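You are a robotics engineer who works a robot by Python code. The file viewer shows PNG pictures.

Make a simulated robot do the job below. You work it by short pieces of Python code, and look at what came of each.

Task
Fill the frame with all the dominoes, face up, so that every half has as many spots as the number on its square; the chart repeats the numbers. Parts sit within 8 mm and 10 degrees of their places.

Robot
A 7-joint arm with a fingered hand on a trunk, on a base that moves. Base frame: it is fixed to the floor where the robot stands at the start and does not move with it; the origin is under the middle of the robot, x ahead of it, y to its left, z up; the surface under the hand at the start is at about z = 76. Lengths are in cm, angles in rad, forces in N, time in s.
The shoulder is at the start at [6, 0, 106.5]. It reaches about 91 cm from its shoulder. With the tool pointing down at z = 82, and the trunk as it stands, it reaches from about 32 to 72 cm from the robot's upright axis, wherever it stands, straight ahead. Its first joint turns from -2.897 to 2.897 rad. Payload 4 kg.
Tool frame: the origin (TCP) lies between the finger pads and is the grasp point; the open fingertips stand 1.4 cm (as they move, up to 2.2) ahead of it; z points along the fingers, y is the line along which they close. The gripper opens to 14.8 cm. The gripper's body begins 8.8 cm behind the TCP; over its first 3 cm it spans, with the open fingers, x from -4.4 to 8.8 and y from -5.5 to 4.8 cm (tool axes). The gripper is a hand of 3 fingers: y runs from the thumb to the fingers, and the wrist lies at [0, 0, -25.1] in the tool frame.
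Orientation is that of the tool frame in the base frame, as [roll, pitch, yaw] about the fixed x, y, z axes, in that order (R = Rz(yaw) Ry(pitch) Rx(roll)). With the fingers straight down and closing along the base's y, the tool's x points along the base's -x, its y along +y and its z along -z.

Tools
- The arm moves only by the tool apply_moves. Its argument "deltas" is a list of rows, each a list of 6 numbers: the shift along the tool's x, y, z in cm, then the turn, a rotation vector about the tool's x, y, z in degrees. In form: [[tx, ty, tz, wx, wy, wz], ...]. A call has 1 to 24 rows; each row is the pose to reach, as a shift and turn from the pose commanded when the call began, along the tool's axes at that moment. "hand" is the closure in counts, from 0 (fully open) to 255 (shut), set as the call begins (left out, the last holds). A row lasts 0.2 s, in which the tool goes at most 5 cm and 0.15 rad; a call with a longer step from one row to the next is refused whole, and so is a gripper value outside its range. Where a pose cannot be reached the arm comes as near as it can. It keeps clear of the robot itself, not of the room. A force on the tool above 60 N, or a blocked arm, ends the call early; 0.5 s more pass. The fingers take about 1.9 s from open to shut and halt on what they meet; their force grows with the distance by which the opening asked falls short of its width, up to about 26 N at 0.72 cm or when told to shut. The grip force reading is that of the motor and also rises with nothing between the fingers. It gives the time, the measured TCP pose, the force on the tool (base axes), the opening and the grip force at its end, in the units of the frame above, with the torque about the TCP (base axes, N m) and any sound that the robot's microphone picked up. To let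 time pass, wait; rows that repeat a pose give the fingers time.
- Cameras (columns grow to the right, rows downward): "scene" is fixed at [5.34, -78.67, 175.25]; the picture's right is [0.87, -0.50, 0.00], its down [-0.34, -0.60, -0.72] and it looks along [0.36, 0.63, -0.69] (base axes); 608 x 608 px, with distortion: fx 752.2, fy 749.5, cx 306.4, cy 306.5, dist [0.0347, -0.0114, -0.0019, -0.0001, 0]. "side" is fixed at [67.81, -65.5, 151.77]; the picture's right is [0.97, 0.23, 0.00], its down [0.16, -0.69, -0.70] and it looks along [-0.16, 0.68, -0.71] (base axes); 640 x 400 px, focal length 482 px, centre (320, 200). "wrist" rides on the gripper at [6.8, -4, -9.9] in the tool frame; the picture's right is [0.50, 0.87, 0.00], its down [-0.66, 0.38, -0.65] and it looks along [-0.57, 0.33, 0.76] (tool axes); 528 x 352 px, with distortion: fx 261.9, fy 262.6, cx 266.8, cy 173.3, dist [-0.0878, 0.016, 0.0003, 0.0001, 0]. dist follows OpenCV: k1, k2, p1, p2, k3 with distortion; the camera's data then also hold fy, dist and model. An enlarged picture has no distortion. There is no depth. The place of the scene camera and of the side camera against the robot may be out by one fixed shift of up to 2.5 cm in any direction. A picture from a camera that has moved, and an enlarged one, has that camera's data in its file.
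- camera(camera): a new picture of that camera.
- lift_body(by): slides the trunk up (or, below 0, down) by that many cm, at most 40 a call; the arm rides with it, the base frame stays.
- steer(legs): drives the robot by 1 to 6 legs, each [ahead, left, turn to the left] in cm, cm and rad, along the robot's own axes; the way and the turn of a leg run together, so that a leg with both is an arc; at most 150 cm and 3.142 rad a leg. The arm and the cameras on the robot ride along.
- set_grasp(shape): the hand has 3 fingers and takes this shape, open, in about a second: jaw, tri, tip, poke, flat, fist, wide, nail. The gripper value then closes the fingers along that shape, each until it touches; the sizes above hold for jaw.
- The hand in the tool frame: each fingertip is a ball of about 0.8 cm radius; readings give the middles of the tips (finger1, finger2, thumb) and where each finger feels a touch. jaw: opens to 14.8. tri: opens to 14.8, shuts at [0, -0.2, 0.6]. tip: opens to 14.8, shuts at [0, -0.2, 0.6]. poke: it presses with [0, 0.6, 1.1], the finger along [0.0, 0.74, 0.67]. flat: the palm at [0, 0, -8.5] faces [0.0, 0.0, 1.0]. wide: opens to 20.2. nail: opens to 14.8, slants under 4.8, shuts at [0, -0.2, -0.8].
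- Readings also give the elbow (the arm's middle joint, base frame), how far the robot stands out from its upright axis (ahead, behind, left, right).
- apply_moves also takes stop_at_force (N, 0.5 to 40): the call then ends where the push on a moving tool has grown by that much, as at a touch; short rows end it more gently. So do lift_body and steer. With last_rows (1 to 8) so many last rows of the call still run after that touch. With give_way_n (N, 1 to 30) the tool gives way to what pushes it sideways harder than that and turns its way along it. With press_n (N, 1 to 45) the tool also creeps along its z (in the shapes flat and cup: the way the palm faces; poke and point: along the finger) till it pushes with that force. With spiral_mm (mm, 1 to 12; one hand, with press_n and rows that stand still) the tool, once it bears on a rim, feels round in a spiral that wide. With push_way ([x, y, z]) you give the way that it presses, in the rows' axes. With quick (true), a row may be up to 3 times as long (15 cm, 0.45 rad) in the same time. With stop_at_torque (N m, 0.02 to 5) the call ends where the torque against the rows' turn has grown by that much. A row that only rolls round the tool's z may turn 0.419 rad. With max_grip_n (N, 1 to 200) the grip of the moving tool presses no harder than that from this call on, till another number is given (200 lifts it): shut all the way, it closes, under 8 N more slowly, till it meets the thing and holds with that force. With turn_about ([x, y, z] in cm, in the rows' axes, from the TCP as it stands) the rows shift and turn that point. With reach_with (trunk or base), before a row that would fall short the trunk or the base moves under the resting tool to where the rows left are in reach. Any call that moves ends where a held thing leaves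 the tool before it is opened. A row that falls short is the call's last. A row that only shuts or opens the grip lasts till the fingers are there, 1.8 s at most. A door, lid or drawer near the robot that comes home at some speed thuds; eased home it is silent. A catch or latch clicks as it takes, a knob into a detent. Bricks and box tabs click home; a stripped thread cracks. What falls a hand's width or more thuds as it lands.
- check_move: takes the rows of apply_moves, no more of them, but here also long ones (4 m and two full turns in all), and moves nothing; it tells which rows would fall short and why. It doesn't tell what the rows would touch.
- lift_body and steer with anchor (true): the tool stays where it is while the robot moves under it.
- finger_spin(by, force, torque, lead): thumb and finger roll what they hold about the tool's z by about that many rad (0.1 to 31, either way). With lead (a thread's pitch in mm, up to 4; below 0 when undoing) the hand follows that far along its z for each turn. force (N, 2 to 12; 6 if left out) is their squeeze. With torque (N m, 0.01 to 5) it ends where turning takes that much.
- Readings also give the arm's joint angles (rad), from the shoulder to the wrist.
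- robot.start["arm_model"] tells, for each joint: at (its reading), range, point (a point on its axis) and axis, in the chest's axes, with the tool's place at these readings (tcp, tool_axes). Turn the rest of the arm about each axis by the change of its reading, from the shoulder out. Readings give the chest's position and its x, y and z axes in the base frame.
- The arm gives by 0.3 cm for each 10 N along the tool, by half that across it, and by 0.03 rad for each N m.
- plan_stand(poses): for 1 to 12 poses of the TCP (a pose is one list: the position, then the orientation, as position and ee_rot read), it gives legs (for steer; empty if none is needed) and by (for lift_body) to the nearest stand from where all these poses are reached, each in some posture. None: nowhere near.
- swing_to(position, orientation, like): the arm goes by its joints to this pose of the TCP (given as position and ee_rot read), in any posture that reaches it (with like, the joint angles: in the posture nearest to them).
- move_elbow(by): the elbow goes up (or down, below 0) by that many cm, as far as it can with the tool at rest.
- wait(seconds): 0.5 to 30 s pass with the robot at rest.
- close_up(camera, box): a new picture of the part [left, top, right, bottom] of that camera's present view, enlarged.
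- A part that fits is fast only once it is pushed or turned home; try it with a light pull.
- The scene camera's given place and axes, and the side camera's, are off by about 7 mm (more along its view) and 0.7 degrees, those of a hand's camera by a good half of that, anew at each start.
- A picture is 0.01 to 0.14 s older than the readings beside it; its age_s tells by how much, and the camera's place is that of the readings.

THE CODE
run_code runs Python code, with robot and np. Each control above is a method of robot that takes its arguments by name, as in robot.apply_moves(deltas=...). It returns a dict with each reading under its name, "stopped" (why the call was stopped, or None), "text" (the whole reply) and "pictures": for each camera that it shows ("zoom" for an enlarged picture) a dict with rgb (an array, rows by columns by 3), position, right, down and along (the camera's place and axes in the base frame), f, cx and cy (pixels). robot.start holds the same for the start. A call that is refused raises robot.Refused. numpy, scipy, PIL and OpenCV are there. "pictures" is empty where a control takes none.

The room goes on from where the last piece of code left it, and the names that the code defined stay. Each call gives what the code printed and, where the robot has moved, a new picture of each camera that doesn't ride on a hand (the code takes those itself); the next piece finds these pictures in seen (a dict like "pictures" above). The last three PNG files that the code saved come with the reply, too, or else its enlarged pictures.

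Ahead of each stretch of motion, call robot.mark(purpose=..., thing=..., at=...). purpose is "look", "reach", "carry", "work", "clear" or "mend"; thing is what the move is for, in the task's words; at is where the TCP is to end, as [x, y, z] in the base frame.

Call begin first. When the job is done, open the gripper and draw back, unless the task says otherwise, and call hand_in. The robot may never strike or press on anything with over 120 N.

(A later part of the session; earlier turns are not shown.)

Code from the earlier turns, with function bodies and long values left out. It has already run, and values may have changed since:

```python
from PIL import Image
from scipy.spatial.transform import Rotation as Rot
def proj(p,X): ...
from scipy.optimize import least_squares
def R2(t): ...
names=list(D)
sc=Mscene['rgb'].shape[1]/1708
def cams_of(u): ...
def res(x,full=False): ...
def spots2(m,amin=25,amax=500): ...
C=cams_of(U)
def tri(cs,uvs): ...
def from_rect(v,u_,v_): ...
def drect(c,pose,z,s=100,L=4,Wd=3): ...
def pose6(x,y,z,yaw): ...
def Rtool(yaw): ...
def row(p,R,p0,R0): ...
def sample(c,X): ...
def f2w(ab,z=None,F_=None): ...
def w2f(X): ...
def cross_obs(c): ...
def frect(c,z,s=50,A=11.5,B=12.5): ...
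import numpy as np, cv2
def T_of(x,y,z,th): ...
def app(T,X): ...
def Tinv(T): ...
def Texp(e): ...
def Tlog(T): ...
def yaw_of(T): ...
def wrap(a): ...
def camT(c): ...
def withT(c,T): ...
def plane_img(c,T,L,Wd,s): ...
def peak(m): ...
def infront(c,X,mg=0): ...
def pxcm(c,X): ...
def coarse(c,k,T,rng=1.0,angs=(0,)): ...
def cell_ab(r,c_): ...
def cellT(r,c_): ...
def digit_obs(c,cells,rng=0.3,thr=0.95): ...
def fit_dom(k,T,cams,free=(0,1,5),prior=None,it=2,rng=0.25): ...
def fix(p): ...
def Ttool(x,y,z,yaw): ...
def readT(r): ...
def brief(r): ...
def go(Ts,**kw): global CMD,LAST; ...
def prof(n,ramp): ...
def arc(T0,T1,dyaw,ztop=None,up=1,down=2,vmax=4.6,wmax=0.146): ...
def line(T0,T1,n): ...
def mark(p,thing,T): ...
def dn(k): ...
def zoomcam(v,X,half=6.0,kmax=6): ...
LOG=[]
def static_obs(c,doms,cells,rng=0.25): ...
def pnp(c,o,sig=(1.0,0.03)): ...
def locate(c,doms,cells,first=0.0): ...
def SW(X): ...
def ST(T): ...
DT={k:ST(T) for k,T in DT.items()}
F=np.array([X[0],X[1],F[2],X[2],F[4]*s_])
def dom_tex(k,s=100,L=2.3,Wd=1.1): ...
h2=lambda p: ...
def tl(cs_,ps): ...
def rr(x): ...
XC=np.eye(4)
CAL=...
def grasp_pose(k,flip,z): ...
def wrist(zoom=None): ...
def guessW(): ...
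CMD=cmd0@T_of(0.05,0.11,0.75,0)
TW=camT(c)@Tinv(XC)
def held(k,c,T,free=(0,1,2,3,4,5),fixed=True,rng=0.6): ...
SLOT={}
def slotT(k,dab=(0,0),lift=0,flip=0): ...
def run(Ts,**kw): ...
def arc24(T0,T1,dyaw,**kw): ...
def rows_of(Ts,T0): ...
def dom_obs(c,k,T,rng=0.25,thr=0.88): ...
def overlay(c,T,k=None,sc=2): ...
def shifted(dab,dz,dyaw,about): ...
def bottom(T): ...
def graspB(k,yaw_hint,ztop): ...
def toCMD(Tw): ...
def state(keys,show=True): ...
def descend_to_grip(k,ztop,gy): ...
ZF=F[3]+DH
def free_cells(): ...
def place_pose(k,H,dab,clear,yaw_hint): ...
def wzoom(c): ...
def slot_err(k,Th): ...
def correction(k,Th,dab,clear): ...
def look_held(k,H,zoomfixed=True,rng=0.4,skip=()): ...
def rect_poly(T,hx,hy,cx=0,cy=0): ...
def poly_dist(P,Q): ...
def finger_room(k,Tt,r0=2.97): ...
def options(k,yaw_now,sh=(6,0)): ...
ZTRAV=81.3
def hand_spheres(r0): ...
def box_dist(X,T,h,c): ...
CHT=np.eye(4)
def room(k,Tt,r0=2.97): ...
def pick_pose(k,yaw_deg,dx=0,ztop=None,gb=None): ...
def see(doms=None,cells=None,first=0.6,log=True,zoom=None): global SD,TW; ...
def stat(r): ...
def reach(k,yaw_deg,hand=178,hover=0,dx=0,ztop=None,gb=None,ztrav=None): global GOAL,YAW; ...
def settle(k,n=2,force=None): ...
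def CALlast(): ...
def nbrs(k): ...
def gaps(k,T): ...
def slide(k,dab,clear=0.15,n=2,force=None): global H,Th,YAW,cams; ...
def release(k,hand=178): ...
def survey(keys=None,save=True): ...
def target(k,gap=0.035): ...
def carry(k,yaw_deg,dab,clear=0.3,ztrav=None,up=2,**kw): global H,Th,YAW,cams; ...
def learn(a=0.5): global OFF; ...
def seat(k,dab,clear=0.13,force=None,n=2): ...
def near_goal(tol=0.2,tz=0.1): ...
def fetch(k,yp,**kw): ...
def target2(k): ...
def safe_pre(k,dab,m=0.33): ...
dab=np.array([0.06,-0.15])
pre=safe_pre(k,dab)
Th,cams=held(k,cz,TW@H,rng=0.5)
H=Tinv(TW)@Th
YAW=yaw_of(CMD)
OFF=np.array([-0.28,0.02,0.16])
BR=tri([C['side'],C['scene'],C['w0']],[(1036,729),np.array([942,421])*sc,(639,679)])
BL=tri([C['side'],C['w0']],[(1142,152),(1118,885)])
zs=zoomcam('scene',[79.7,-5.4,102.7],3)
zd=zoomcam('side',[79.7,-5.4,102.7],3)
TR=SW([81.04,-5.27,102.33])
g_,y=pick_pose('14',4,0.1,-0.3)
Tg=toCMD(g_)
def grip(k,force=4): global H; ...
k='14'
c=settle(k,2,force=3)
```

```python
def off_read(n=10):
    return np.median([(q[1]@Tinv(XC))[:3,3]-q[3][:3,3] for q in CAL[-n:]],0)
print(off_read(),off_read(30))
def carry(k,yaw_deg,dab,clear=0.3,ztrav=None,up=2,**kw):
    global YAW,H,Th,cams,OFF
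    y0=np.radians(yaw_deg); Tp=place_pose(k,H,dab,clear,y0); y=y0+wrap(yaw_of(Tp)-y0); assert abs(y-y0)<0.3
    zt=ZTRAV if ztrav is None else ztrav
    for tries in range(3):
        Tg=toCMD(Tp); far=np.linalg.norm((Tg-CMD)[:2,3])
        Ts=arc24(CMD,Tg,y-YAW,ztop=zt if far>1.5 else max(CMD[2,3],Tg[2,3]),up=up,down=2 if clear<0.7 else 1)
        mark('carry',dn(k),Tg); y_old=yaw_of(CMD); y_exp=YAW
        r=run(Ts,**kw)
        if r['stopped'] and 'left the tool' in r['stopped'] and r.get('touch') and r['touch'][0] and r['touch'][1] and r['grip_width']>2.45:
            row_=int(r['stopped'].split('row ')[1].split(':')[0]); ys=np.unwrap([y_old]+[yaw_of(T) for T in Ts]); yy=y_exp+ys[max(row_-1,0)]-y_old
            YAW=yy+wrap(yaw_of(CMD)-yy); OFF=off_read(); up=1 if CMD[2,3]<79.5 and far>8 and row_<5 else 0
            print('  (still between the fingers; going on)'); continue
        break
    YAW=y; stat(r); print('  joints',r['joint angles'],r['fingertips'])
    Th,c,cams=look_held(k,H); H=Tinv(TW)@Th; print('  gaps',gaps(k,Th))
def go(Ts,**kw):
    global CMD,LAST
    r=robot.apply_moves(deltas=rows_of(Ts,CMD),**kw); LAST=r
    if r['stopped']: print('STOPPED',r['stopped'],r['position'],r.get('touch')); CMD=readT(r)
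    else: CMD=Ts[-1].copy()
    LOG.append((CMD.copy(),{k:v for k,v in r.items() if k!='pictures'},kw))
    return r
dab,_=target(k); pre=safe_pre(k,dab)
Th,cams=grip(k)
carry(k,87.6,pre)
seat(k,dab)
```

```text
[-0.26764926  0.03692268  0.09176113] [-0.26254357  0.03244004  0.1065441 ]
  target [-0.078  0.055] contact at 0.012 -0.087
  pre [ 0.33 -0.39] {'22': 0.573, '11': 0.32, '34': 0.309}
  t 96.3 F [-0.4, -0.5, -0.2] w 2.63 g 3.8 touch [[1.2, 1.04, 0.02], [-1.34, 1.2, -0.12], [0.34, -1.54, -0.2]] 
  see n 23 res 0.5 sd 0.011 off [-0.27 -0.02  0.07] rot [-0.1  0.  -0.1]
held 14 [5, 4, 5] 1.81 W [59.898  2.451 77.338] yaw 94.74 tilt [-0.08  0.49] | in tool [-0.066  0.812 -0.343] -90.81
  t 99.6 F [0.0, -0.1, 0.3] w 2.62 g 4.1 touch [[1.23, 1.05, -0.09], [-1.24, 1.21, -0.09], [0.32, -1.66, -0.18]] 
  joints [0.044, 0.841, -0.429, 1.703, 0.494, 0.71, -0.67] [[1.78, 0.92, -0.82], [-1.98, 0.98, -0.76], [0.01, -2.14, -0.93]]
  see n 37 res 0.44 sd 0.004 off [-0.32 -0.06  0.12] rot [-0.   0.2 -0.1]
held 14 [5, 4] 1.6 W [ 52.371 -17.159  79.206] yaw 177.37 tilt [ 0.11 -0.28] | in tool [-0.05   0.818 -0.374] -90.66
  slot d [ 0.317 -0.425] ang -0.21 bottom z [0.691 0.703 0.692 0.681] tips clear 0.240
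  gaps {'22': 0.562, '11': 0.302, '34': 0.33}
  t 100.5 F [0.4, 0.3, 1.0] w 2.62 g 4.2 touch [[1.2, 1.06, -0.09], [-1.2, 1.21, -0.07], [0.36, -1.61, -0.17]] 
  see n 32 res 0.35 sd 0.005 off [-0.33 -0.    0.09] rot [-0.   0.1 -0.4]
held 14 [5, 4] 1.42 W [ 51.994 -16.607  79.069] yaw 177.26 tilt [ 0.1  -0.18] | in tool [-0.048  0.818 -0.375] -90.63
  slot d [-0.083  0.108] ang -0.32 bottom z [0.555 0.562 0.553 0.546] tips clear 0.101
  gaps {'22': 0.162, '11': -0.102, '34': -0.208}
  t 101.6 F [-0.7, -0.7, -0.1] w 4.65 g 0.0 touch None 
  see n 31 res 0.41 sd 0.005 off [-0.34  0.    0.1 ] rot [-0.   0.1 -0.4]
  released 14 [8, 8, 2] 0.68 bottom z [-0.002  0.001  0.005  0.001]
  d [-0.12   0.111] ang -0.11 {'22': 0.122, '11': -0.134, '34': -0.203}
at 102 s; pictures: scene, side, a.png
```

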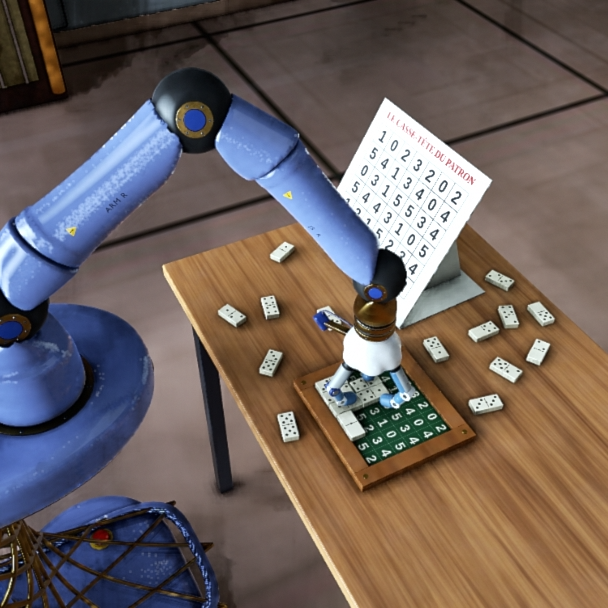

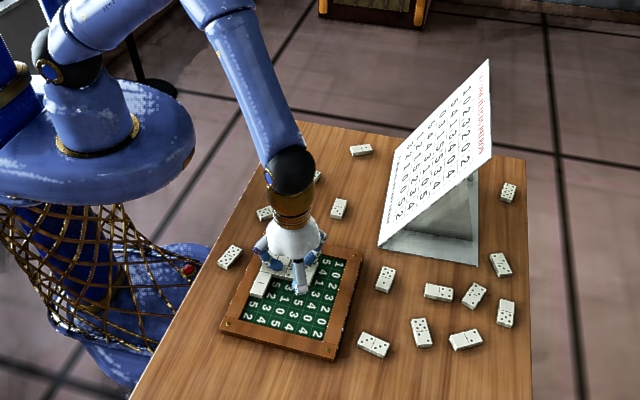

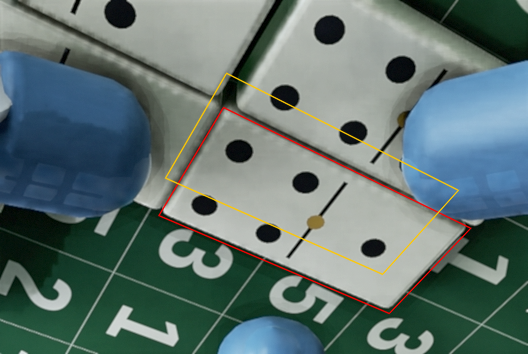

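```python
DT['34']=slotT('34',(0.05,0.04)); DT['11']=DT['11']@T_of(0,0,0,0); DT['11'][:2,3]=f2w(SLOT['11']['ab']+[0.05,0.1])[:2]
def fetch(k,yp,**kw):
    c=reach(k,yp,**kw); learn(0.3)
    if SD.max()>0.05: raise RuntimeError('poor fix')
    if not near_goal(0.2,0.085): c=settle(k)
    survey()
k='35'; OFF[2]=0.1; fetch(k,131.3)
dab,_=target(k); dab[1]=0.09; pre=safe_pre(k,dab); print(dab,gaps(k,slotT(k,dab)))
Th,cams=grip(k)
carry(k,87.6,pre)
seat(k,dab)
```

```text
35 room [(0.54, 'own'), (3.33, 'frame'), (5.27, '12')]
  t 104.0 F [0.7, -0.4, -0.2] w 4.63 g 0.1 touch None 
  see n 40 res 0.58 sd 0.006 off [-0.3   0.12  0.12] rot [-0.1  0.1  0.1]
  err to grip pose [-0.1  -0.11  0.02] joints [-0.108, 0.621, -0.185, 2.229, 0.346, 0.319, -1.096]
  survey 13(0.07,0.00,0.1) 22(-0.07,0.07,-0.2) 11(0.05,0.13,-0.1) 00(0.08,0.16,-1.0) 34(0.04,0.04,-0.3) 14(-0.12,0.11,-0.1)
  target [-0.032  0.146] contact at -0.003 0.181
  pre [ 0.3  -0.24] {'11': 0.442, '00': 0.307, '14': 0.426}
[-0.032  0.09 ] {'11': 0.112, '00': -0.029, '14': 0.097}
  t 105.5 F [0.9, 0.5, -0.8] w 2.77 g 3.9 touch [[1.21, 1.08, -0.14], [-1.26, 1.11, -0.09], [0.21, -1.7, -0.13]] 
  see n 34 res 0.41 sd 0.008 off [-0.28  0.12  0.13] rot [-0.   0.1  0.1]
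held 35 [6, 7, 7] 1.0 W [41.564 -1.558 77.421] yaw -138.25 tilt [ 0.3  -0.35] | in tool [-0.04   0.65  -0.387] -90.33
  t 108.2 F [-0.8, -0.4, -0.4] w 2.74 g 3.7 touch [[1.18, 1.13, -0.06], [-1.15, 1.18, -0.08], [-0.16, -1.65, -0.29]] 
  joints [0.089, 0.812, -0.438, 1.772, 0.515, 0.675, -0.766] [[1.8, 0.91, -0.84], [-1.87, 0.89, -0.88], [0.0, -2.25, -0.89]]
  see n 36 res 0.34 sd 0.004 off [-0.42  0.11  0.12] rot [ 0.   0.1 -0. ]
held 35 [8, 6, 1] 1.63 W [ 49.681 -19.251  79.288] yaw 177.05 tilt [ 0.41 -0.78] | in tool [-0.042  0.663 -0.385] -89.85
  slot d [ 0.192 -0.138] ang -0.53 bottom z [0.776 0.808 0.771 0.739] tips clear 0.310
  gaps {'11': 0.322, '00': 0.21, '14': 0.329}
  t 108.9 F [0.5, -0.5, -0.6] w 2.69 g 4.4 touch [[1.27, 1.17, -0.06], [-1.21, 1.11, -0.07], [-0.44, -1.76, -0.17]] 
  see n 29 res 0.36 sd 0.005 off [-0.35 -0.05  0.14] rot [-0.   0.1 -0.1]
held 35 [8, 6, 1] 1.1 W [ 49.565 -19.165  79.085] yaw 176.18 tilt [0.96 1.44] | in tool [-0.032  0.688 -0.34 ] -88.47
  slot d [ 0.064 -0.101] ang -1.40 bottom z [0.638 0.575 0.503 0.566] tips clear 0.152
  gaps {'11': 0.249, '00': 0.084, '14': 0.291}
Traceback (most recent call last):
  File "code51", line 12, in <module>
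    seat(k,dab)
    ~~~~^^^^^^^
  File "code42", line 10, in seat
    if not ok: raise RuntimeError('check before release')
               ^^^^^^^^^^^^^^^^^^^^^^^^^^^^^^^^^^^^^^^^^^
RuntimeError: check before release
at 109 s; pictures: scene, side, 378_zoom.png, 379_zoom.png, 380_zoom.png
```

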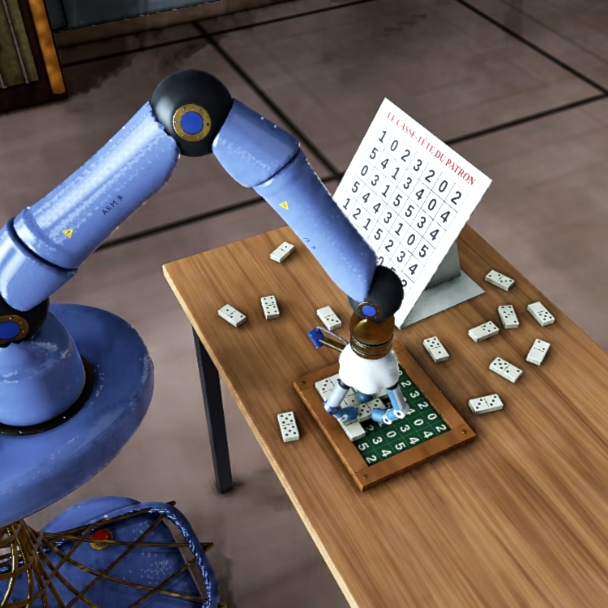

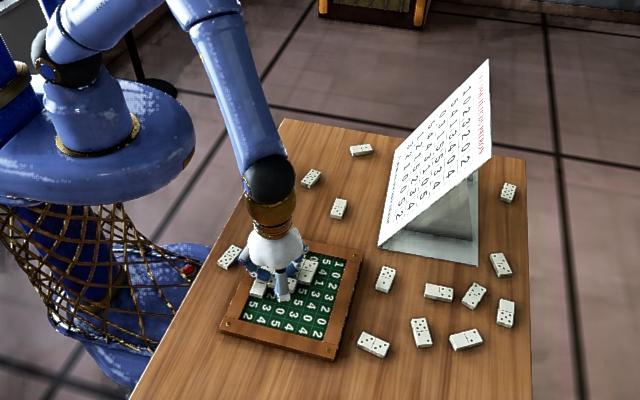

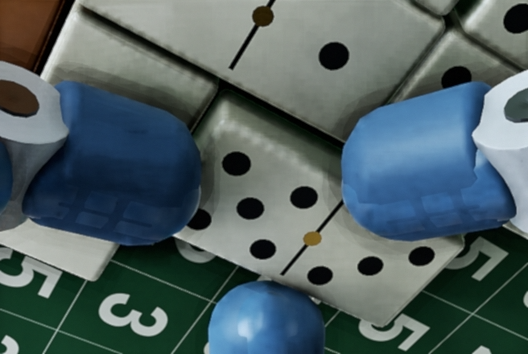

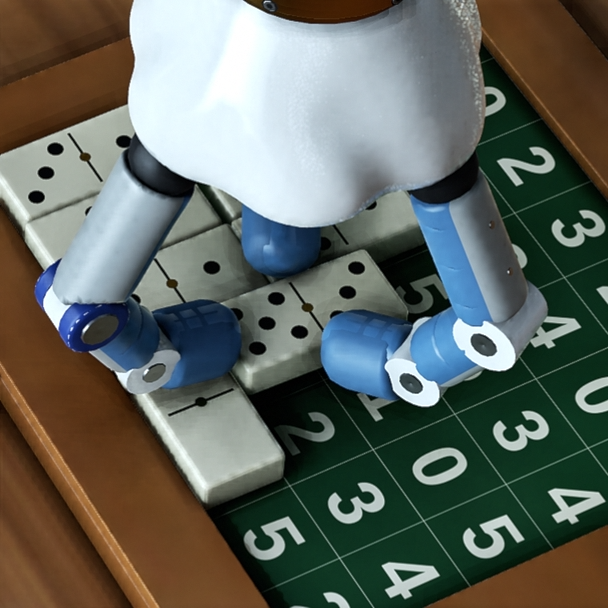

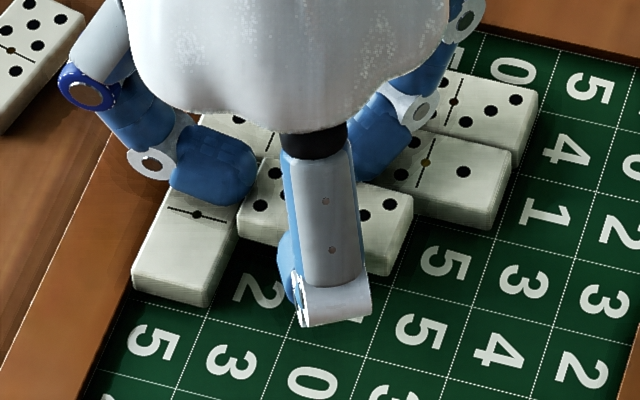

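```python
release(k)
k='55'; c=reach(k,-16,hand=184,hover=0.7); survey()
c=settle(k,2,force=3)
Image.fromarray(zoomcam('side',TW[:3,3]+[0,0,1],5)['rgb']).save('b.png')
```

```text
t 110.1 F [-0.3, -0.8, 0.2] w 4.66 g 0.0 touch None 
  see n 27 res 0.33 sd 0.005 off [-0.34 -0.03  0.16] rot [ 0.   0.1 -0. ]
  released 35 [11, 11, 2] 0.81 bottom z [-0.008 -0.007 -0.007 -0.008]
  d [ 0.296 -0.139] ang 0.05 {'11': 0.341, '00': 0.302, '14': 0.323}
55 room [(0.34, 'frame'), (0.38, 'own'), (16.07, '03')]
  t 113.6 F [0.2, -0.5, 0.0] w 3.99 g 0.0 touch None 
  see n 14 res 0.35 sd 0.021 off [-0.43 -0.02  0.15] rot [ 0.   0.  -0.3]
  err to grip pose [ 0.05 -0.07  0.73] joints [-0.237, 0.75, -0.747, 2.244, 1.063, 0.56, 0.511]
  survey 13(0.07,0.00,0.1) 22(-0.07,0.07,-0.2) 11(0.04,0.13,-0.1) 00(0.08,0.16,-1.0) 34(0.04,0.04,-0.3) 14(-0.12,0.11,-0.1) 35(0.30,-0.14,0.0)
  t 114.5 F [0.8, -0.6, 0.0] w 3.99 g 0.1 touch None 
  see n 13 res 0.55 sd 0.022 off [-0.38  0.02  0.14] rot [-0.1 -0.2 -0. ]
  err to grip pose [-0.04  0.05 -0.02]
at 115 s; pictures: scene, side, a.png, b.png
```

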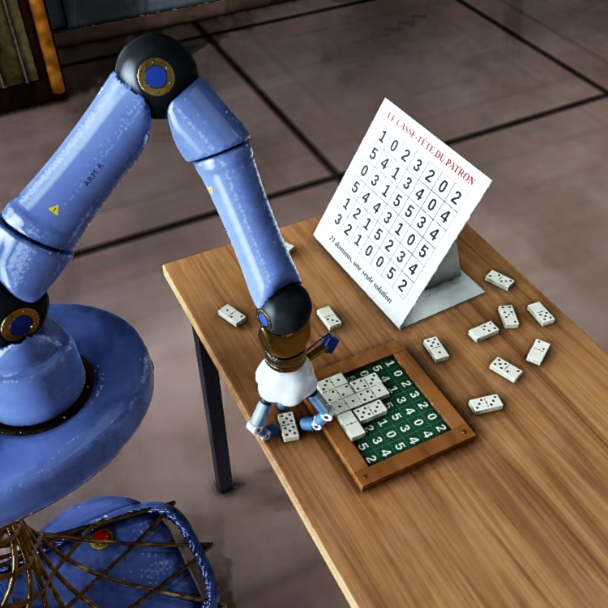

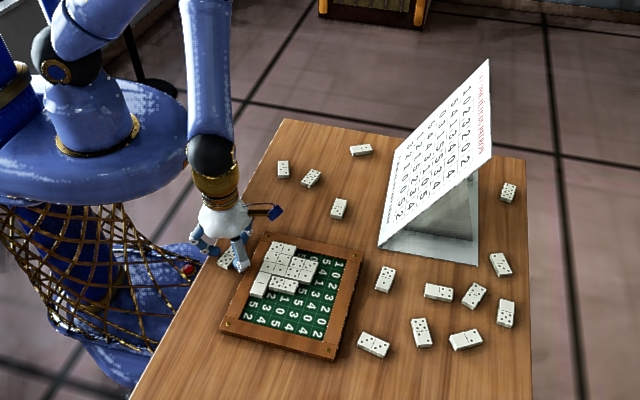

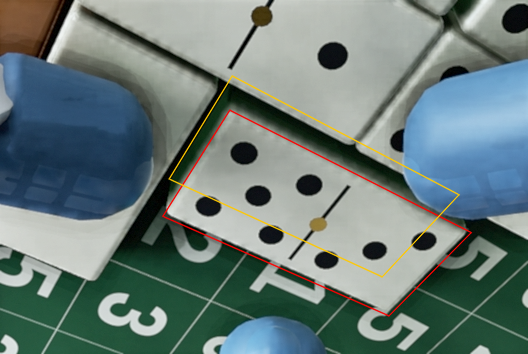

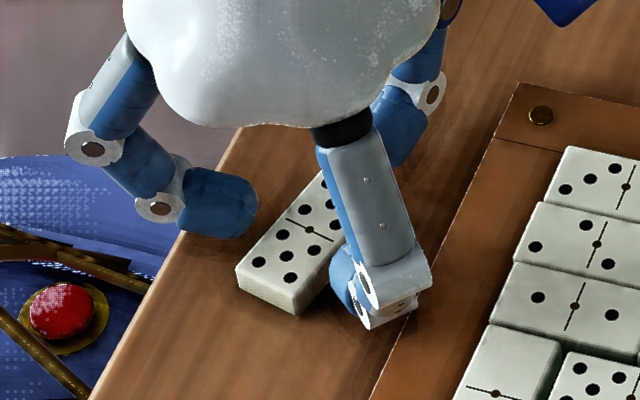

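```python
def seat(k,dab,clear=0.12,force=None,n=3,tol=0.22):
    learn()
    g=slide(k,dab,clear,force=force,n=n); learn(0.3)
    bz=bottom(Th)[:,2]; d,a=slot_err(k,Th)
    ok=all(v>0.05 or (v>-0.02 and bz.max()<0.45) for q,v in g.items() if q.startswith('rim')) and bz.max()<0.9 and abs(d-dab).max()<tol and abs(np.degrees(a))<2.5
    if not ok: raise RuntimeError('check before release')
    release(k)
    for q in nbrs(k):   # a pushed neighbour: move its guess along, for the next survey
        P=bottom(DT[k])[:,:2]; Q=bottom(DT[q])[:,:2]; ov=np.minimum(P.max(0),Q.max(0))-np.maximum(P.min(0),Q.min(0))
        if ov.min()>0.03:
            i=ov.argmin(); s=np.zeros(2); s[i]=ov[i]*np.sign(Q[:,i].mean()-P[:,i].mean()); DT[q][:2,3]+=R2(F[2])@s
learn()
dab=np.array([0.10,0.08]); pre=safe_pre(k,dab); print(gaps(k,slotT(k,dab)))
Th,cams=grip(k)
carry(k,-2.4,pre)
seat(k,dab)
```

```text
pre [ 0.51 -0.25] {'14': 0.472, '35': 0.334}
{'14': 0.142, '35': -0.076}
  t 116.1 F [0.4, -0.2, 0.3] w 2.61 g 3.8 touch [[1.15, 1.0, 0.08], [-1.24, 1.16, 0.02], [-0.1, -1.62, -0.24]] 
  see n 0 res None sd 1.0 off [-0.37  0.03  0.13] rot [-0.  0.  0.]
held 55 [8, 11, 4] 1.49 W [ 37.696 -14.65   77.349] yaw 73.53 tilt [-0.88 -0.62] | in tool [-0.075  0.736 -0.367] -89.68
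  t 118.4 F [0.2, 0.4, -0.5] w 2.54 g 3.6 touch [[1.13, 0.96, 0.04], [-1.31, 1.07, -0.03], [0.1, -1.6, -0.16]] 
  joints [-0.098, 1.021, -0.759, 1.555, 0.836, 0.918, 0.653] [[1.81, 0.91, -0.83], [-1.74, 0.92, -0.75], [0.05, -2.13, -0.86]]
  see n 32 res 0.42 sd 0.005 off [-0.32 -0.01  0.2 ] rot [ 0.2  0.2 -0.1]
held 55 [7, 8, 9] 0.82 W [ 53.72  -20.794  79.325] yaw 88.23 tilt [0.64 0.24] | in tool [-0.056  0.734 -0.364] -90.39
  slot d [ 0.567 -0.289] ang 0.65 bottom z [0.812 0.786 0.807 0.834] tips clear 0.369
  gaps {'14': 0.505, '35': 0.366}
  t 119.3 F [0.1, 0.2, 0.1] w 2.54 g 3.4 touch [[1.08, 1.04, -0.03], [-1.3, 1.13, -0.08], [0.12, -1.61, -0.15]] 
  see n 20 res 0.39 sd 0.004 off [-0.39  0.01  0.18] rot [0.2 0.1 0.1]
held 55 [7, 8, 9] 1.36 W [ 53.202 -20.387  79.049] yaw 87.74 tilt [0.37 0.17] | in tool [-0.058  0.738 -0.355] -90.4
  slot d [0.038 0.097] ang 0.15 bottom z [0.535 0.52  0.535 0.55 ] tips clear 0.102
  gaps {'14': 0.121, '35': -0.142}
  t 120.5 F [0.7, -0.6, 0.1] w 4.62 g 0.1 touch None 
  see n 22 res 0.6 sd 0.006 off [-0.36 -0.    0.19] rot [0.2 0.1 0.1]
  released 55 [13, 12, 13] 0.81 bottom z [-0.006 -0.008 -0.009 -0.008]
  d [0.069 0.07 ] ang 0.57 {'14': 0.141, '35': -0.127}
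at 121 s; pictures: scene, side, a.png
```

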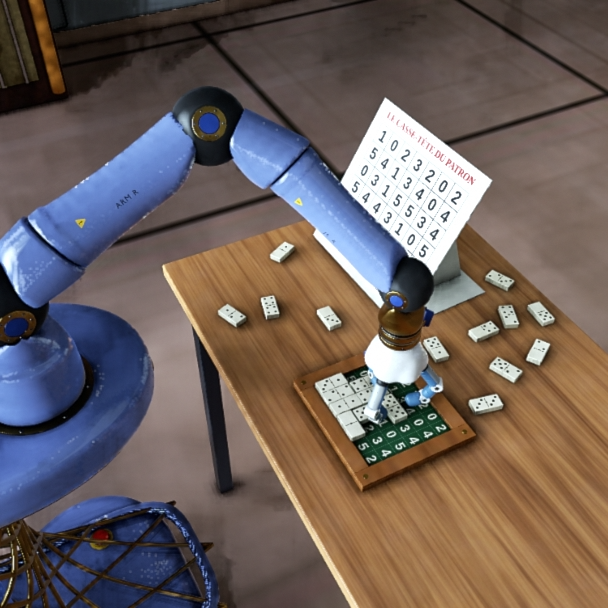

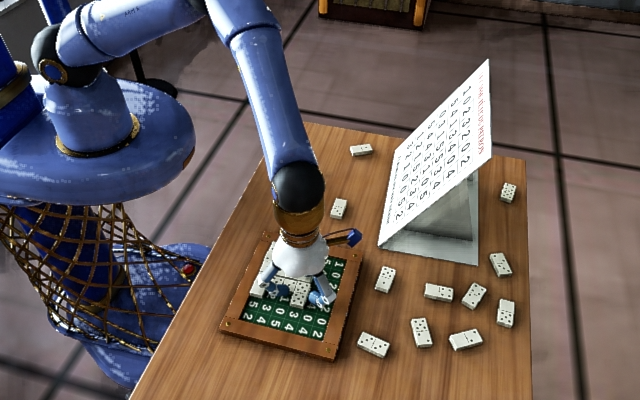

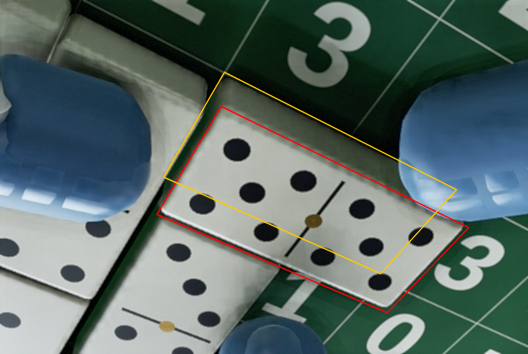

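```python
def virt(Tw,base):  # pose as it would lie for the present stand
    T=toCMD(Tw); T[:3,3]-=base; return T
def chk(seq,base):
    """seq: list of (pose, unwrapped yaw)"""
    T0=CMD; y0=YAW; rows=[]
    for T,y in seq:
        V=virt(T,base); e=Tinv(T0)@V; rows.append([*e[:3,3],0,0,float(np.degrees(-(y-y0)))])
    return robot.check_move(deltas=rows)['text'].split('\nfingertips')[0][:330]
Hn=T_of(0,0.7,-0.35,0)
def plc(k,yq):
    X=f2w(SLOT[k]['ab']); return Ttool(X[0],X[1],ZF+0.2,np.radians(yq))@T_of(0,-0.7,0,0),np.radians(yq)
for base in([20,-9,8],):
    for k_,yp,yq in(('25',18.4,-2.4),('05',172.8,87.6),('05',-7.2,-92.4),('23',20.1,-2.4),('23',200.1,177.6),('01',115.2,177.6),('15',170.9,-92.4),('15',-9.1,87.6),('04',88.7,-92.4),('04',-91.3,87.6),('33',-104,-92.4),('33',256,267.6)):
        print(k_,yp,yq,room(k_,pick_pose(k_,yp)[0]),chk([pick_pose(k_,yp),plc(k_,yq)],np.array(base)))
```

```text
25 18.4 -2.4 [(0.54, '02'), (0.54, 'own'), (1.21, '33')] every row is in reach
05 172.8 87.6 [(0.46, '24'), (0.54, 'own'), (2.89, '02')] every row is in reach
05 -7.2 -92.4 [(0.54, 'own'), (1.05, '24'), (2.16, '23')] every row is in reach
23 20.1 -2.4 [(0.54, 'own'), (2.27, '24'), (5.07, '05')] every row is in reach
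23 200.1 177.6 [(0.54, 'own'), (2.4, '05'), (4.19, '24')] every row is in reach
01 115.2 177.6 [(0.54, 'own'), (4.06, 'chart'), (7.43, '44')] every row is in reach
15 170.9 -92.4 [(0.54, 'own'), (0.55, 'frame'), (2.35, '04')] every row is in reach
15 -9.1 87.6 [(-1.14, 'chart'), (0.24, 'frame'), (0.54, 'own')] every row is in reach
04 88.7 -92.4 [(-1.8, 'chart'), (0.54, 'own'), (2.36, '15')] every row is in reach
04 -91.3 87.6 [(-0.05, '24'), (0.54, 'own'), (1.43, '25')] every row is in reach
33 -104 -92.4 [(0.54, 'own'), (2.16, 'frame'), (2.75, '25')] every row is in reach
33 256 267.6 [(0.54, 'own'), (2.16, 'frame'), (2.75, '25')] every row is in reach
at 121 s; pictures: scene, side
```

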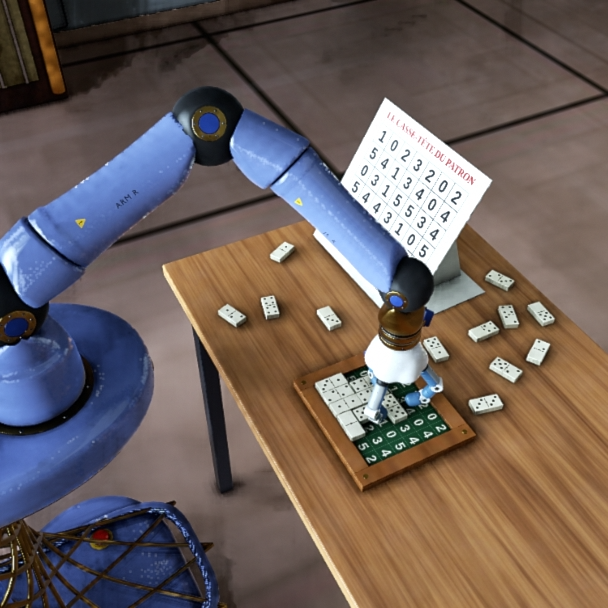

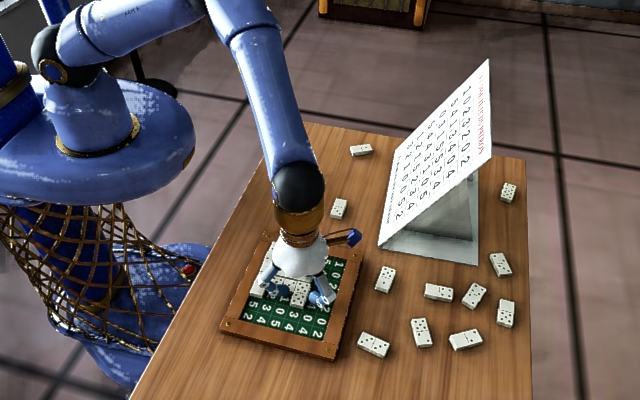

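```python
def path_room(Ts,r0=2.97):
    S=hand_spheres(r0); S=np.vstack([S,[[0,0,-16,4.2],[0,0,-20,4.2],[0,0,-25.1,4.8]]]); m=99
    for T in Ts:
        X=app(T,S[:,:3])+OFF; m=min(m,float((box_dist(X,CHT,[15.3,15.3,0.4],[0,14.5,0.4])-S[:,3]).min()))
    return m
_run=run
def run(Ts,**kw):
    m=path_room(Ts)
    if m<MINROOM: raise RuntimeError('path too near the chart %.2f'%m)
    return _run(Ts,**kw)
MINROOM=0.8
def job(k,yp,yq,dab,pre=None,**kw):
    global Th,cams
    fetch(k,yp,**kw)
    dab=np.array(dab() if callable(dab) else dab)
    pre=safe_pre(k,dab) if pre is None else np.array(pre)
    print('  aim',dab,gaps(k,slotT(k,dab)),'pre',gaps(k,slotT(k,pre)))
    Th,cams=grip(k)
    carry(k,yq,pre)
    seat(k,dab)
OFF=np.array([-0.31,0.03,0.08])
k='01'; job(k,115.2,177.6,(0.12,-0.04),(-0.25,-0.42))
```

```text
01 room [(0.54, 'own'), (4.06, 'chart'), (7.43, '44')]
  t 124.8 F [-0.9, 0.1, -0.1] w 4.62 g 0.1 touch None 
  see n 4 res 0.23 sd 0.112 off [-0.27  0.06  0.25] rot [-0.7  0.3 -0.2]
  err to grip pose [-0.01 -0.04  0.17] joints [-0.635, 0.998, -0.351, 1.391, 0.412, 0.826, -0.29]
Traceback (most recent call last):
  File "code55", line 23, in <module>
    k='01'; job(k,115.2,177.6,(0.12,-0.04),(-0.25,-0.42))
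            ~~~^^^^^^^^^^^^^^^^^^^^^^^^^^^^^^^^^^^^^^^^^^
  File "code55", line 15, in job
    fetch(k,yp,**kw)
    ~~~~~^^^^^^^^^^^
  File "code51", line 5, in fetch
    if SD.max()>0.05: raise RuntimeError('poor fix')
                      ^^^^^^^^^^^^^^^^^^^^^^^^^^^^^^
RuntimeError: poor fix
at 125 s; pictures: scene, side
```

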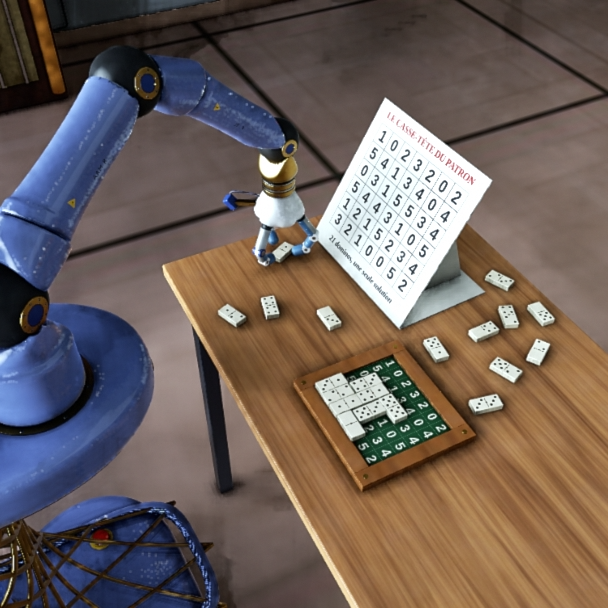

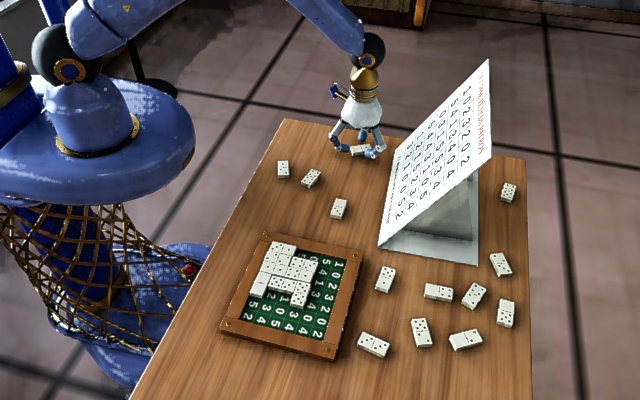

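```python
def see(doms=None,cells=None,first=0.6,log=True):
    global TW,SD
    doms=names if doms is None else doms; cells=free_cells() if cells is None else cells
    w=wrist(); g=withT(w,guessW()@XC); c,n,e,cov=locate(g,doms,cells,first)
    def sd_of(cov):
        J=np.hstack([np.eye(3),np.cross(np.eye(3),Tinv(XC)[:3,3]).T]); return np.sqrt(np.diag(J@cov@J.T)).round(3)
    SD=np.ones(3) if cov is None else sd_of(cov)
    if cov is not None and SD.max()>0.025:
        cz=wzoom(c); O=[(c,static_obs(c,doms,cells,0.14)),(cz,static_obs(cz,doms,[],0.14))]; O=[q for q in O if q[1]]
        T0=guessW(); Rr=readT(LAST)[:3,:3]; T0[:3,:3]=Rot.from_rotvec([0,0,RYAW]).as_matrix()@Rr
        def rr(x): return np.concatenate([((proj(withT(cc,T0@Texp(x)@XC),np.array([q[0] for q in o]))-[q[1] for q in o])/np.array([q[2] for q in o])[:,None]).ravel() for cc,o in O]+[x[:3]/1.0,x[3:]/0.0022])
        s=least_squares(rr,np.r_[(Tinv(T0)@camT(c)@Tinv(XC))[:3,3],0,0,0],loss='soft_l1',f_scale=2)
        SD=np.sqrt(np.diag(np.linalg.inv(s.jac.T@s.jac)))[:3].round(3); c=withT(c,T0@Texp(s.x)@XC); n=[len(o) for _,o in O]; e=float(np.median(abs(s.fun)))
    TW=camT(c)@Tinv(XC)
    if cov is not None and log: CAL.append((CMD.copy(),camT(c),camT(w),readT(LAST)))
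    print('  see n',n,'res',e and round(e,2),'sd',SD.max(),'off',(TW[:3,3]-CMD[:3,3]).round(2),'rot',np.degrees(Rot.from_matrix(TW[:3,:3]@CMD[:3,:3].T).as_rotvec()).round(1))
    return c
dv=np.array([np.degrees(Rot.from_matrix((q[1]@Tinv(XC))[:3,:3]@q[3][:3,:3].T).as_rotvec()) for q in CAL[:-1]]); print(np.median(dv,0),dv.std(0))
dv=np.array([np.degrees(Rot.from_matrix(q[3][:3,:3].T@(q[1]@Tinv(XC))[:3,:3]).as_rotvec()) for q in CAL[:-1]]); print(np.median(dv,0),dv.std(0))
RYAW=0.0; CAL.pop()
c=see(); print((Tinv(TW)@GOAL)[:3,3].round(2))
Image.fromarray(c['rgb']).resize((1056,704),Image.LANCZOS).save('a.png')
```

```text
[0.00055545 0.03377665 0.02330808] [0.06775248 0.06978753 0.07043374]
[-0.00354575 -0.06059216 -0.02338612] [0.05833499 0.07448317 0.07049726]
  see n [4, 4] res 0.14 sd 0.023 off [-0.27  0.06  0.24] rot [0.2 0.3 0.1]
[-0.01 -0.05  0.16]
at 125 s; pictures: a.png
```

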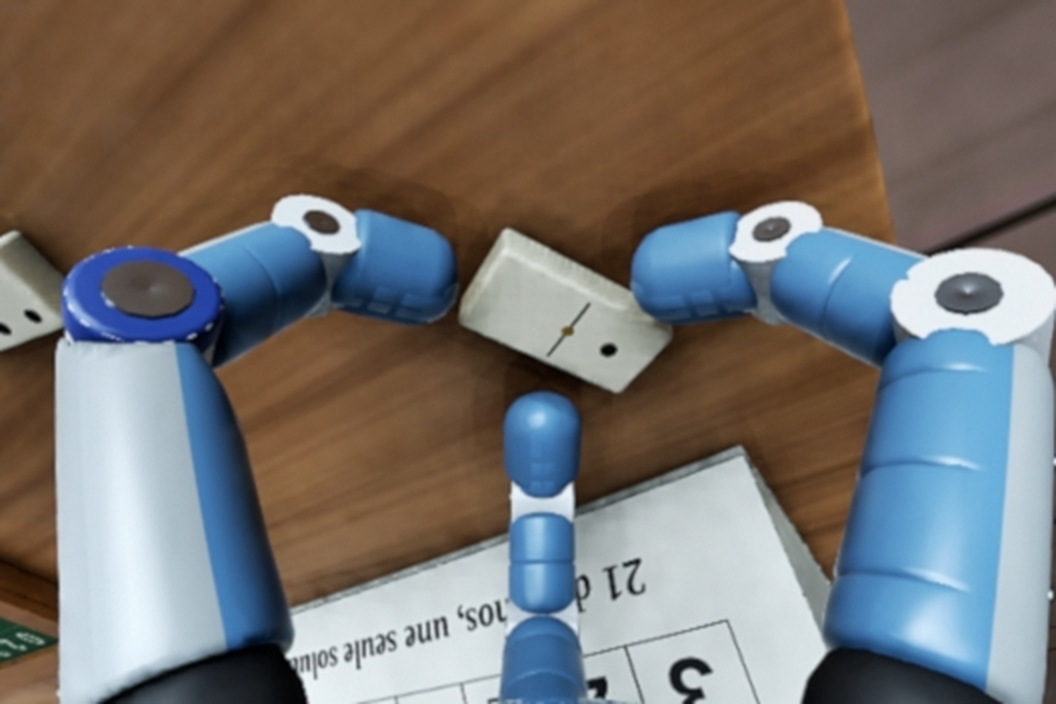

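```python
c=settle(k); survey()
dab=np.array([0.12,-0.04]); pre=np.array([-0.25,-0.42]); print(gaps(k,slotT(k,dab)),gaps(k,slotT(k,pre)))
assert near_goal(0.2,0.1)
Th,cams=grip(k)
OFF=np.array([-0.33,0.02,0.14])
carry(k,177.6,pre)
seat(k,dab)
```

```text
t 125.4 F [0.2, -0.2, 0.4] w 4.62 g 0.0 touch None 
  see n [4, 4] res 0.27 sd 0.023 off [-0.25  0.06  0.2 ] rot [0.1 0.  0.1]
  err to grip pose [ 0.   -0.02 -0.04]
  survey 13(0.07,0.00,0.1) 22(-0.07,0.07,-0.2) 11(0.05,0.12,-0.1) 00(0.07,0.16,-1.1) 34(0.04,0.04,-0.4) 14(-0.12,0.10,-0.1) 35(0.16,-0.11,0.1) 55(0.07,0.06,0.6)
{'35': 0.049, '55': 0.035} {'35': 0.428, '55': 0.408}
  t 127.1 F [0.4, 0.0, -0.4] w 2.53 g 4.2 touch [[1.17, 1.08, 0.09], [-1.15, 1.13, 0.03], [0.09, -1.62, -0.13]] 
  see n 0 res None sd 1.0 off [-0.31  0.03  0.08] rot [-0. -0. -0.]
held 01 [3, 2] 0.85 W [56.767 22.774 77.324] yaw 25.58 tilt [ 1.49 -2.04] | in tool [ 0.021  0.691 -0.366] 89.72
STOPPED stopped in row 12: the held thing left the tool; the commanded pose is now the measured one [52.72, -7.39, 81.37] [[1.17, 0.92, -0.06], [-1.13, 0.92, -0.04], None]
  (still between the fingers; going on)
  t 132.4 F [0.6, 0.6, 1.3] w 2.53 g 4.2 touch [[1.17, 1.02, 0.06], [-1.14, 0.9, 0.01], None] 
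  joints [0.447, 0.827, -0.065, 1.628, 0.066, 0.688, -2.066] [[1.87, 0.81, -0.67], [-1.83, 0.84, -0.82], [-0.03, -2.1, -0.91]]
  see n 60 res 0.49 sd 0.004 off [-0.34 -0.06  0.05] rot [-0.3  0.1  0. ]
held 01 [3, 3, 2] 1.27 W [ 50.279 -23.308  79.043] yaw 86.55 tilt [ 1.73 -2.95] | in tool [-0.024  0.722 -0.212] 90.8
  slot d [-0.307 -0.404] ang -1.03 bottom z [0.689 0.609 0.371 0.451] tips clear 0.240
  gaps {'35': 0.395, '55': 0.423}
  t 135.9 F [-0.2, -0.4, 0.3] w 2.53 g 4.4 touch [[1.26, 0.96, -0.02], [-1.23, 0.85, 0.01], None] 
  see n 45 res 0.45 sd 0.004 off [-0.32 -0.08  0.09] rot [-0.1  0.   0.3]
held 01 [3, 2, 2] 0.67 W [ 50.741 -22.988  78.968] yaw 87.87 tilt [ 1.68 -3.42] | in tool [-0.025  0.715 -0.212] 90.71
  slot d [ 0.141 -0.056] ang 0.29 bottom z [0.634 0.558 0.277 0.352] tips clear 0.162
  gaps {'35': 0.066, '55': 0.026}
  t 139.7 F [0.1, 0.0, 0.0] w 4.68 g 0.0 touch None 
  see n 46 res 0.39 sd 0.005 off [-0.32 -0.08  0.11] rot [-0.   0.   0.2]
  released 01 [4, 4, 4] 0.66 bottom z [ 0.01   0.001 -0.023 -0.013]
  d [ 0.187 -0.09 ] ang 0.92 {'35': 0.086, '55': -0.007}
at 140 s; pictures: scene, side, a.png
```

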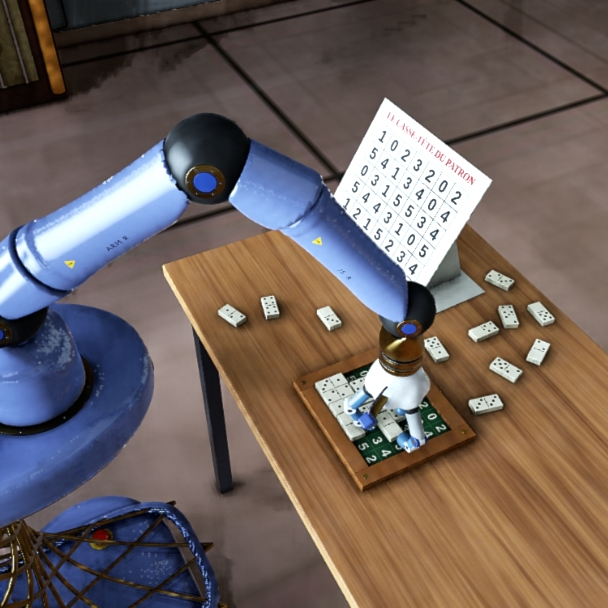

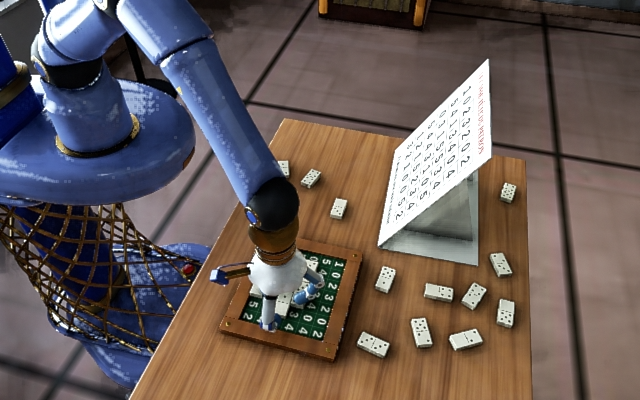

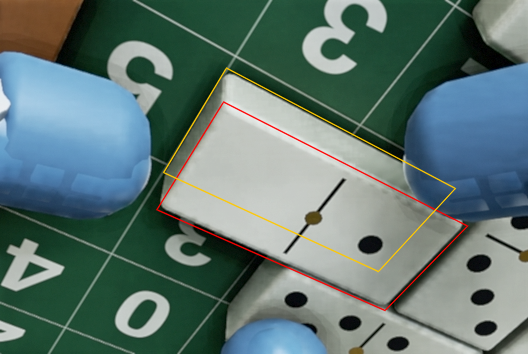

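```python
ZTOP=-0.27
def fetch(k,yp,hover=0.45,force=None,**kw):
    c=reach(k,yp,hover=hover,**kw); learn(0.3)
    if SD.max()>0.05: raise RuntimeError('poor fix')
    survey()
    c=settle(k,force=force); e=(Tinv(TW)@GOAL)[:3,3]
    if abs(e[:2]).max()>0.22 or not(-0.12<e[2]<0.075): c=settle(k,1)
def grip(k,force=4):
    global H,TW
    c0=withT(wrist(),TW@XC); T0=TW.copy()
    r=go([CMD.copy()]*3,hand=255,max_grip_n=force); stat(r)
    c=see([q for q in names if q!=k],log=False); cz=wzoom(c)
    if SD.max()>0.02: TW=T0; cz=withT(cz,TW@XC)
    Th,cams=held(k,cz,DT[k],rng=0.4); H=Tinv(TW)@Th
    if not(2.3<r['grip_width']<3.1 and -0.6<H[2,3]<-0.17): raise RuntimeError('odd grip')
    return Th,cams
_arc24=arc24
def carry(k,yaw_deg,dab,clear=0.3,ztrav=None,up=2,**kw):
    global YAW,H,Th,cams,OFF
    y0=np.radians(yaw_deg); Tp=place_pose(k,H,dab,clear,y0); y=y0+wrap(yaw_of(Tp)-y0); assert abs(y-y0)<0.3
    zt=ZTRAV if ztrav is None else ztrav
    for tries in range(3):
        Tg=toCMD(Tp); far=np.linalg.norm((Tg-CMD)[:2,3])
        Ts=arc24(CMD,Tg,y-YAW,ztop=zt if far>1.5 else max(CMD[2,3],Tg[2,3]),up=up,down=2 if clear<0.7 else 1,vmax=3.6)
        mark('carry',dn(k),Tg); y_old=yaw_of(CMD); y_exp=YAW
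        r=run(Ts,**kw)
        if r['stopped'] and 'left the tool' in r['stopped'] and r.get('touch') and r['touch'][0] and r['touch'][1] and r['grip_width']>2.42:
            row_=int(r['stopped'].split('row ')[1].split(':')[0]); ys=np.unwrap([y_old]+[yaw_of(T) for T in Ts]); yy=y_exp+ys[max(row_-1,0)]-y_old
            YAW=yy+wrap(yaw_of(CMD)-yy); OFF=off_read(6); up=1 if CMD[2,3]<79.5 and far>8 and row_<5 else 0
            print('  (still between the fingers; going on)'); continue
        break
    YAW=y; stat(r); print('  joints',r['joint angles'],r['fingertips'])
    Th,c,cams=look_held(k,H); H=Tinv(TW)@Th; print('  gaps',gaps(k,Th))
k='03'; job(k,177.6,87.6,(0.11,0.05))
```

```text
03 room [(0.55, 'own'), (3.58, '44'), (3.96, 'frame')]
  t 142.2 F [0.0, -0.4, -0.2] w 4.65 g 0.1 touch None 
  see n 13 res 0.41 sd 0.005 off [-0.3  -0.05 -0.03] rot [-0.2 -0.   0.4]
  err to grip pose [0.01 0.01 0.34] joints [-0.086, 0.84, -0.063, 1.667, 0.073, 0.637, -1.55]
  survey 13(0.06,0.01,0.1) 22(-0.07,0.07,-0.2) 11(0.05,0.13,-0.1) 00(0.08,0.16,-1.1) 34(0.04,0.04,-0.4) 14(-0.12,0.11,-0.1) 35(0.16,-0.06,1.0) 55(0.12,0.07,0.7) 01(0.19,-0.09,0.8)
  t 142.8 F [-0.3, -0.1, 0.4] w 4.65 g 0.0 touch None 
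  see n [7, 6] res 0.4 sd 0.011 off [-0.28 -0.07 -0.02] rot [-0.2 -0.4  0.2]
  err to grip pose [0.02 0.01 0.01]
  pre [ 0.44 -0.28] {'55': 0.461, '01': 0.341}
  aim [0.11 0.05] {'55': 0.127, '01': 0.012} pre {'55': 0.461, '01': 0.341}
  t 144.6 F [-1.0, 0.3, 0.3] w 2.65 g 4.4 touch [[1.09, 1.0, -0.02], [-1.35, 1.18, -0.1], [0.27, -1.78, -0.16]] 
  see n [4] res 0.15 sd 0.19 off [-0.33 -0.09  0.  ] rot [-0.2 -0.1  0.4]
held 03 [4, 2, 2] 1.88 W [55.515  2.674 77.367] yaw -91.25 tilt [1.97 0.45] | in tool [-0.102  0.714 -0.319] -90.87
  t 148.1 F [-0.8, 0.0, 0.4] w 2.59 g 4.4 touch [[1.12, 0.92, -0.02], [-1.31, 1.05, -0.08], [-0.31, -1.61, -0.08]] 
  joints [0.188, 0.949, -0.435, 1.466, 0.483, 0.831, -0.737] [[1.69, 0.93, -0.79], [-2.02, 1.08, -0.84], [-0.02, -2.18, -0.89]]
  see n 26 res 0.45 sd 0.004 off [-0.28  0.03  0.07] rot [ 0.  -0.2  0.2]
held 03 [4, 3] 1.18 W [ 54.7   -24.508  79.203] yaw 176.57 tilt [ 1.43 -0.99] | in tool [-0.136  0.729 -0.29 ] -89.69
  slot d [ 0.446 -0.214] ang -1.01 bottom z [0.732 0.769 0.645 0.607] tips clear 0.315
  gaps {'55': 0.353, '01': 0.329}
  t 149.1 F [-0.5, -0.2, -0.9] w 2.59 g 4.0 touch [[1.14, 1.04, 0.01], [-1.28, 1.17, -0.03], [-0.38, -1.57, -0.16]] 
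  see n 14 res 0.48 sd 0.004 off [-0.28 -0.06  0.03] rot [0.2 0.2 0.2]
held 03 [4, 3] 1.36 W [ 54.379 -24.311  78.976] yaw 177.76 tilt [ 1.78 -1.37] | in tool [-0.127  0.726 -0.301] -89.87
  slot d [ 0.11  -0.023] ang 0.18 bottom z [0.511 0.566 0.412 0.358] tips clear 0.083
  gaps {'55': 0.208, '01': 0.015}
  t 150.4 F [-0.8, -1.0, -0.7] w 4.59 g 0.0 touch None 
  see n 12 res 0.42 sd 0.006 off [-0.27 -0.04  0.05] rot [0.2 0.2 0.2]
  released 03 [6, 6, 1] 0.74 bottom z [-0.006 -0.006 -0.007 -0.007]
  d [ 0.176 -0.038] ang 0.16 {'55': 0.223, '01': 0.081}
at 150 s; pictures: scene, side, a.png
```

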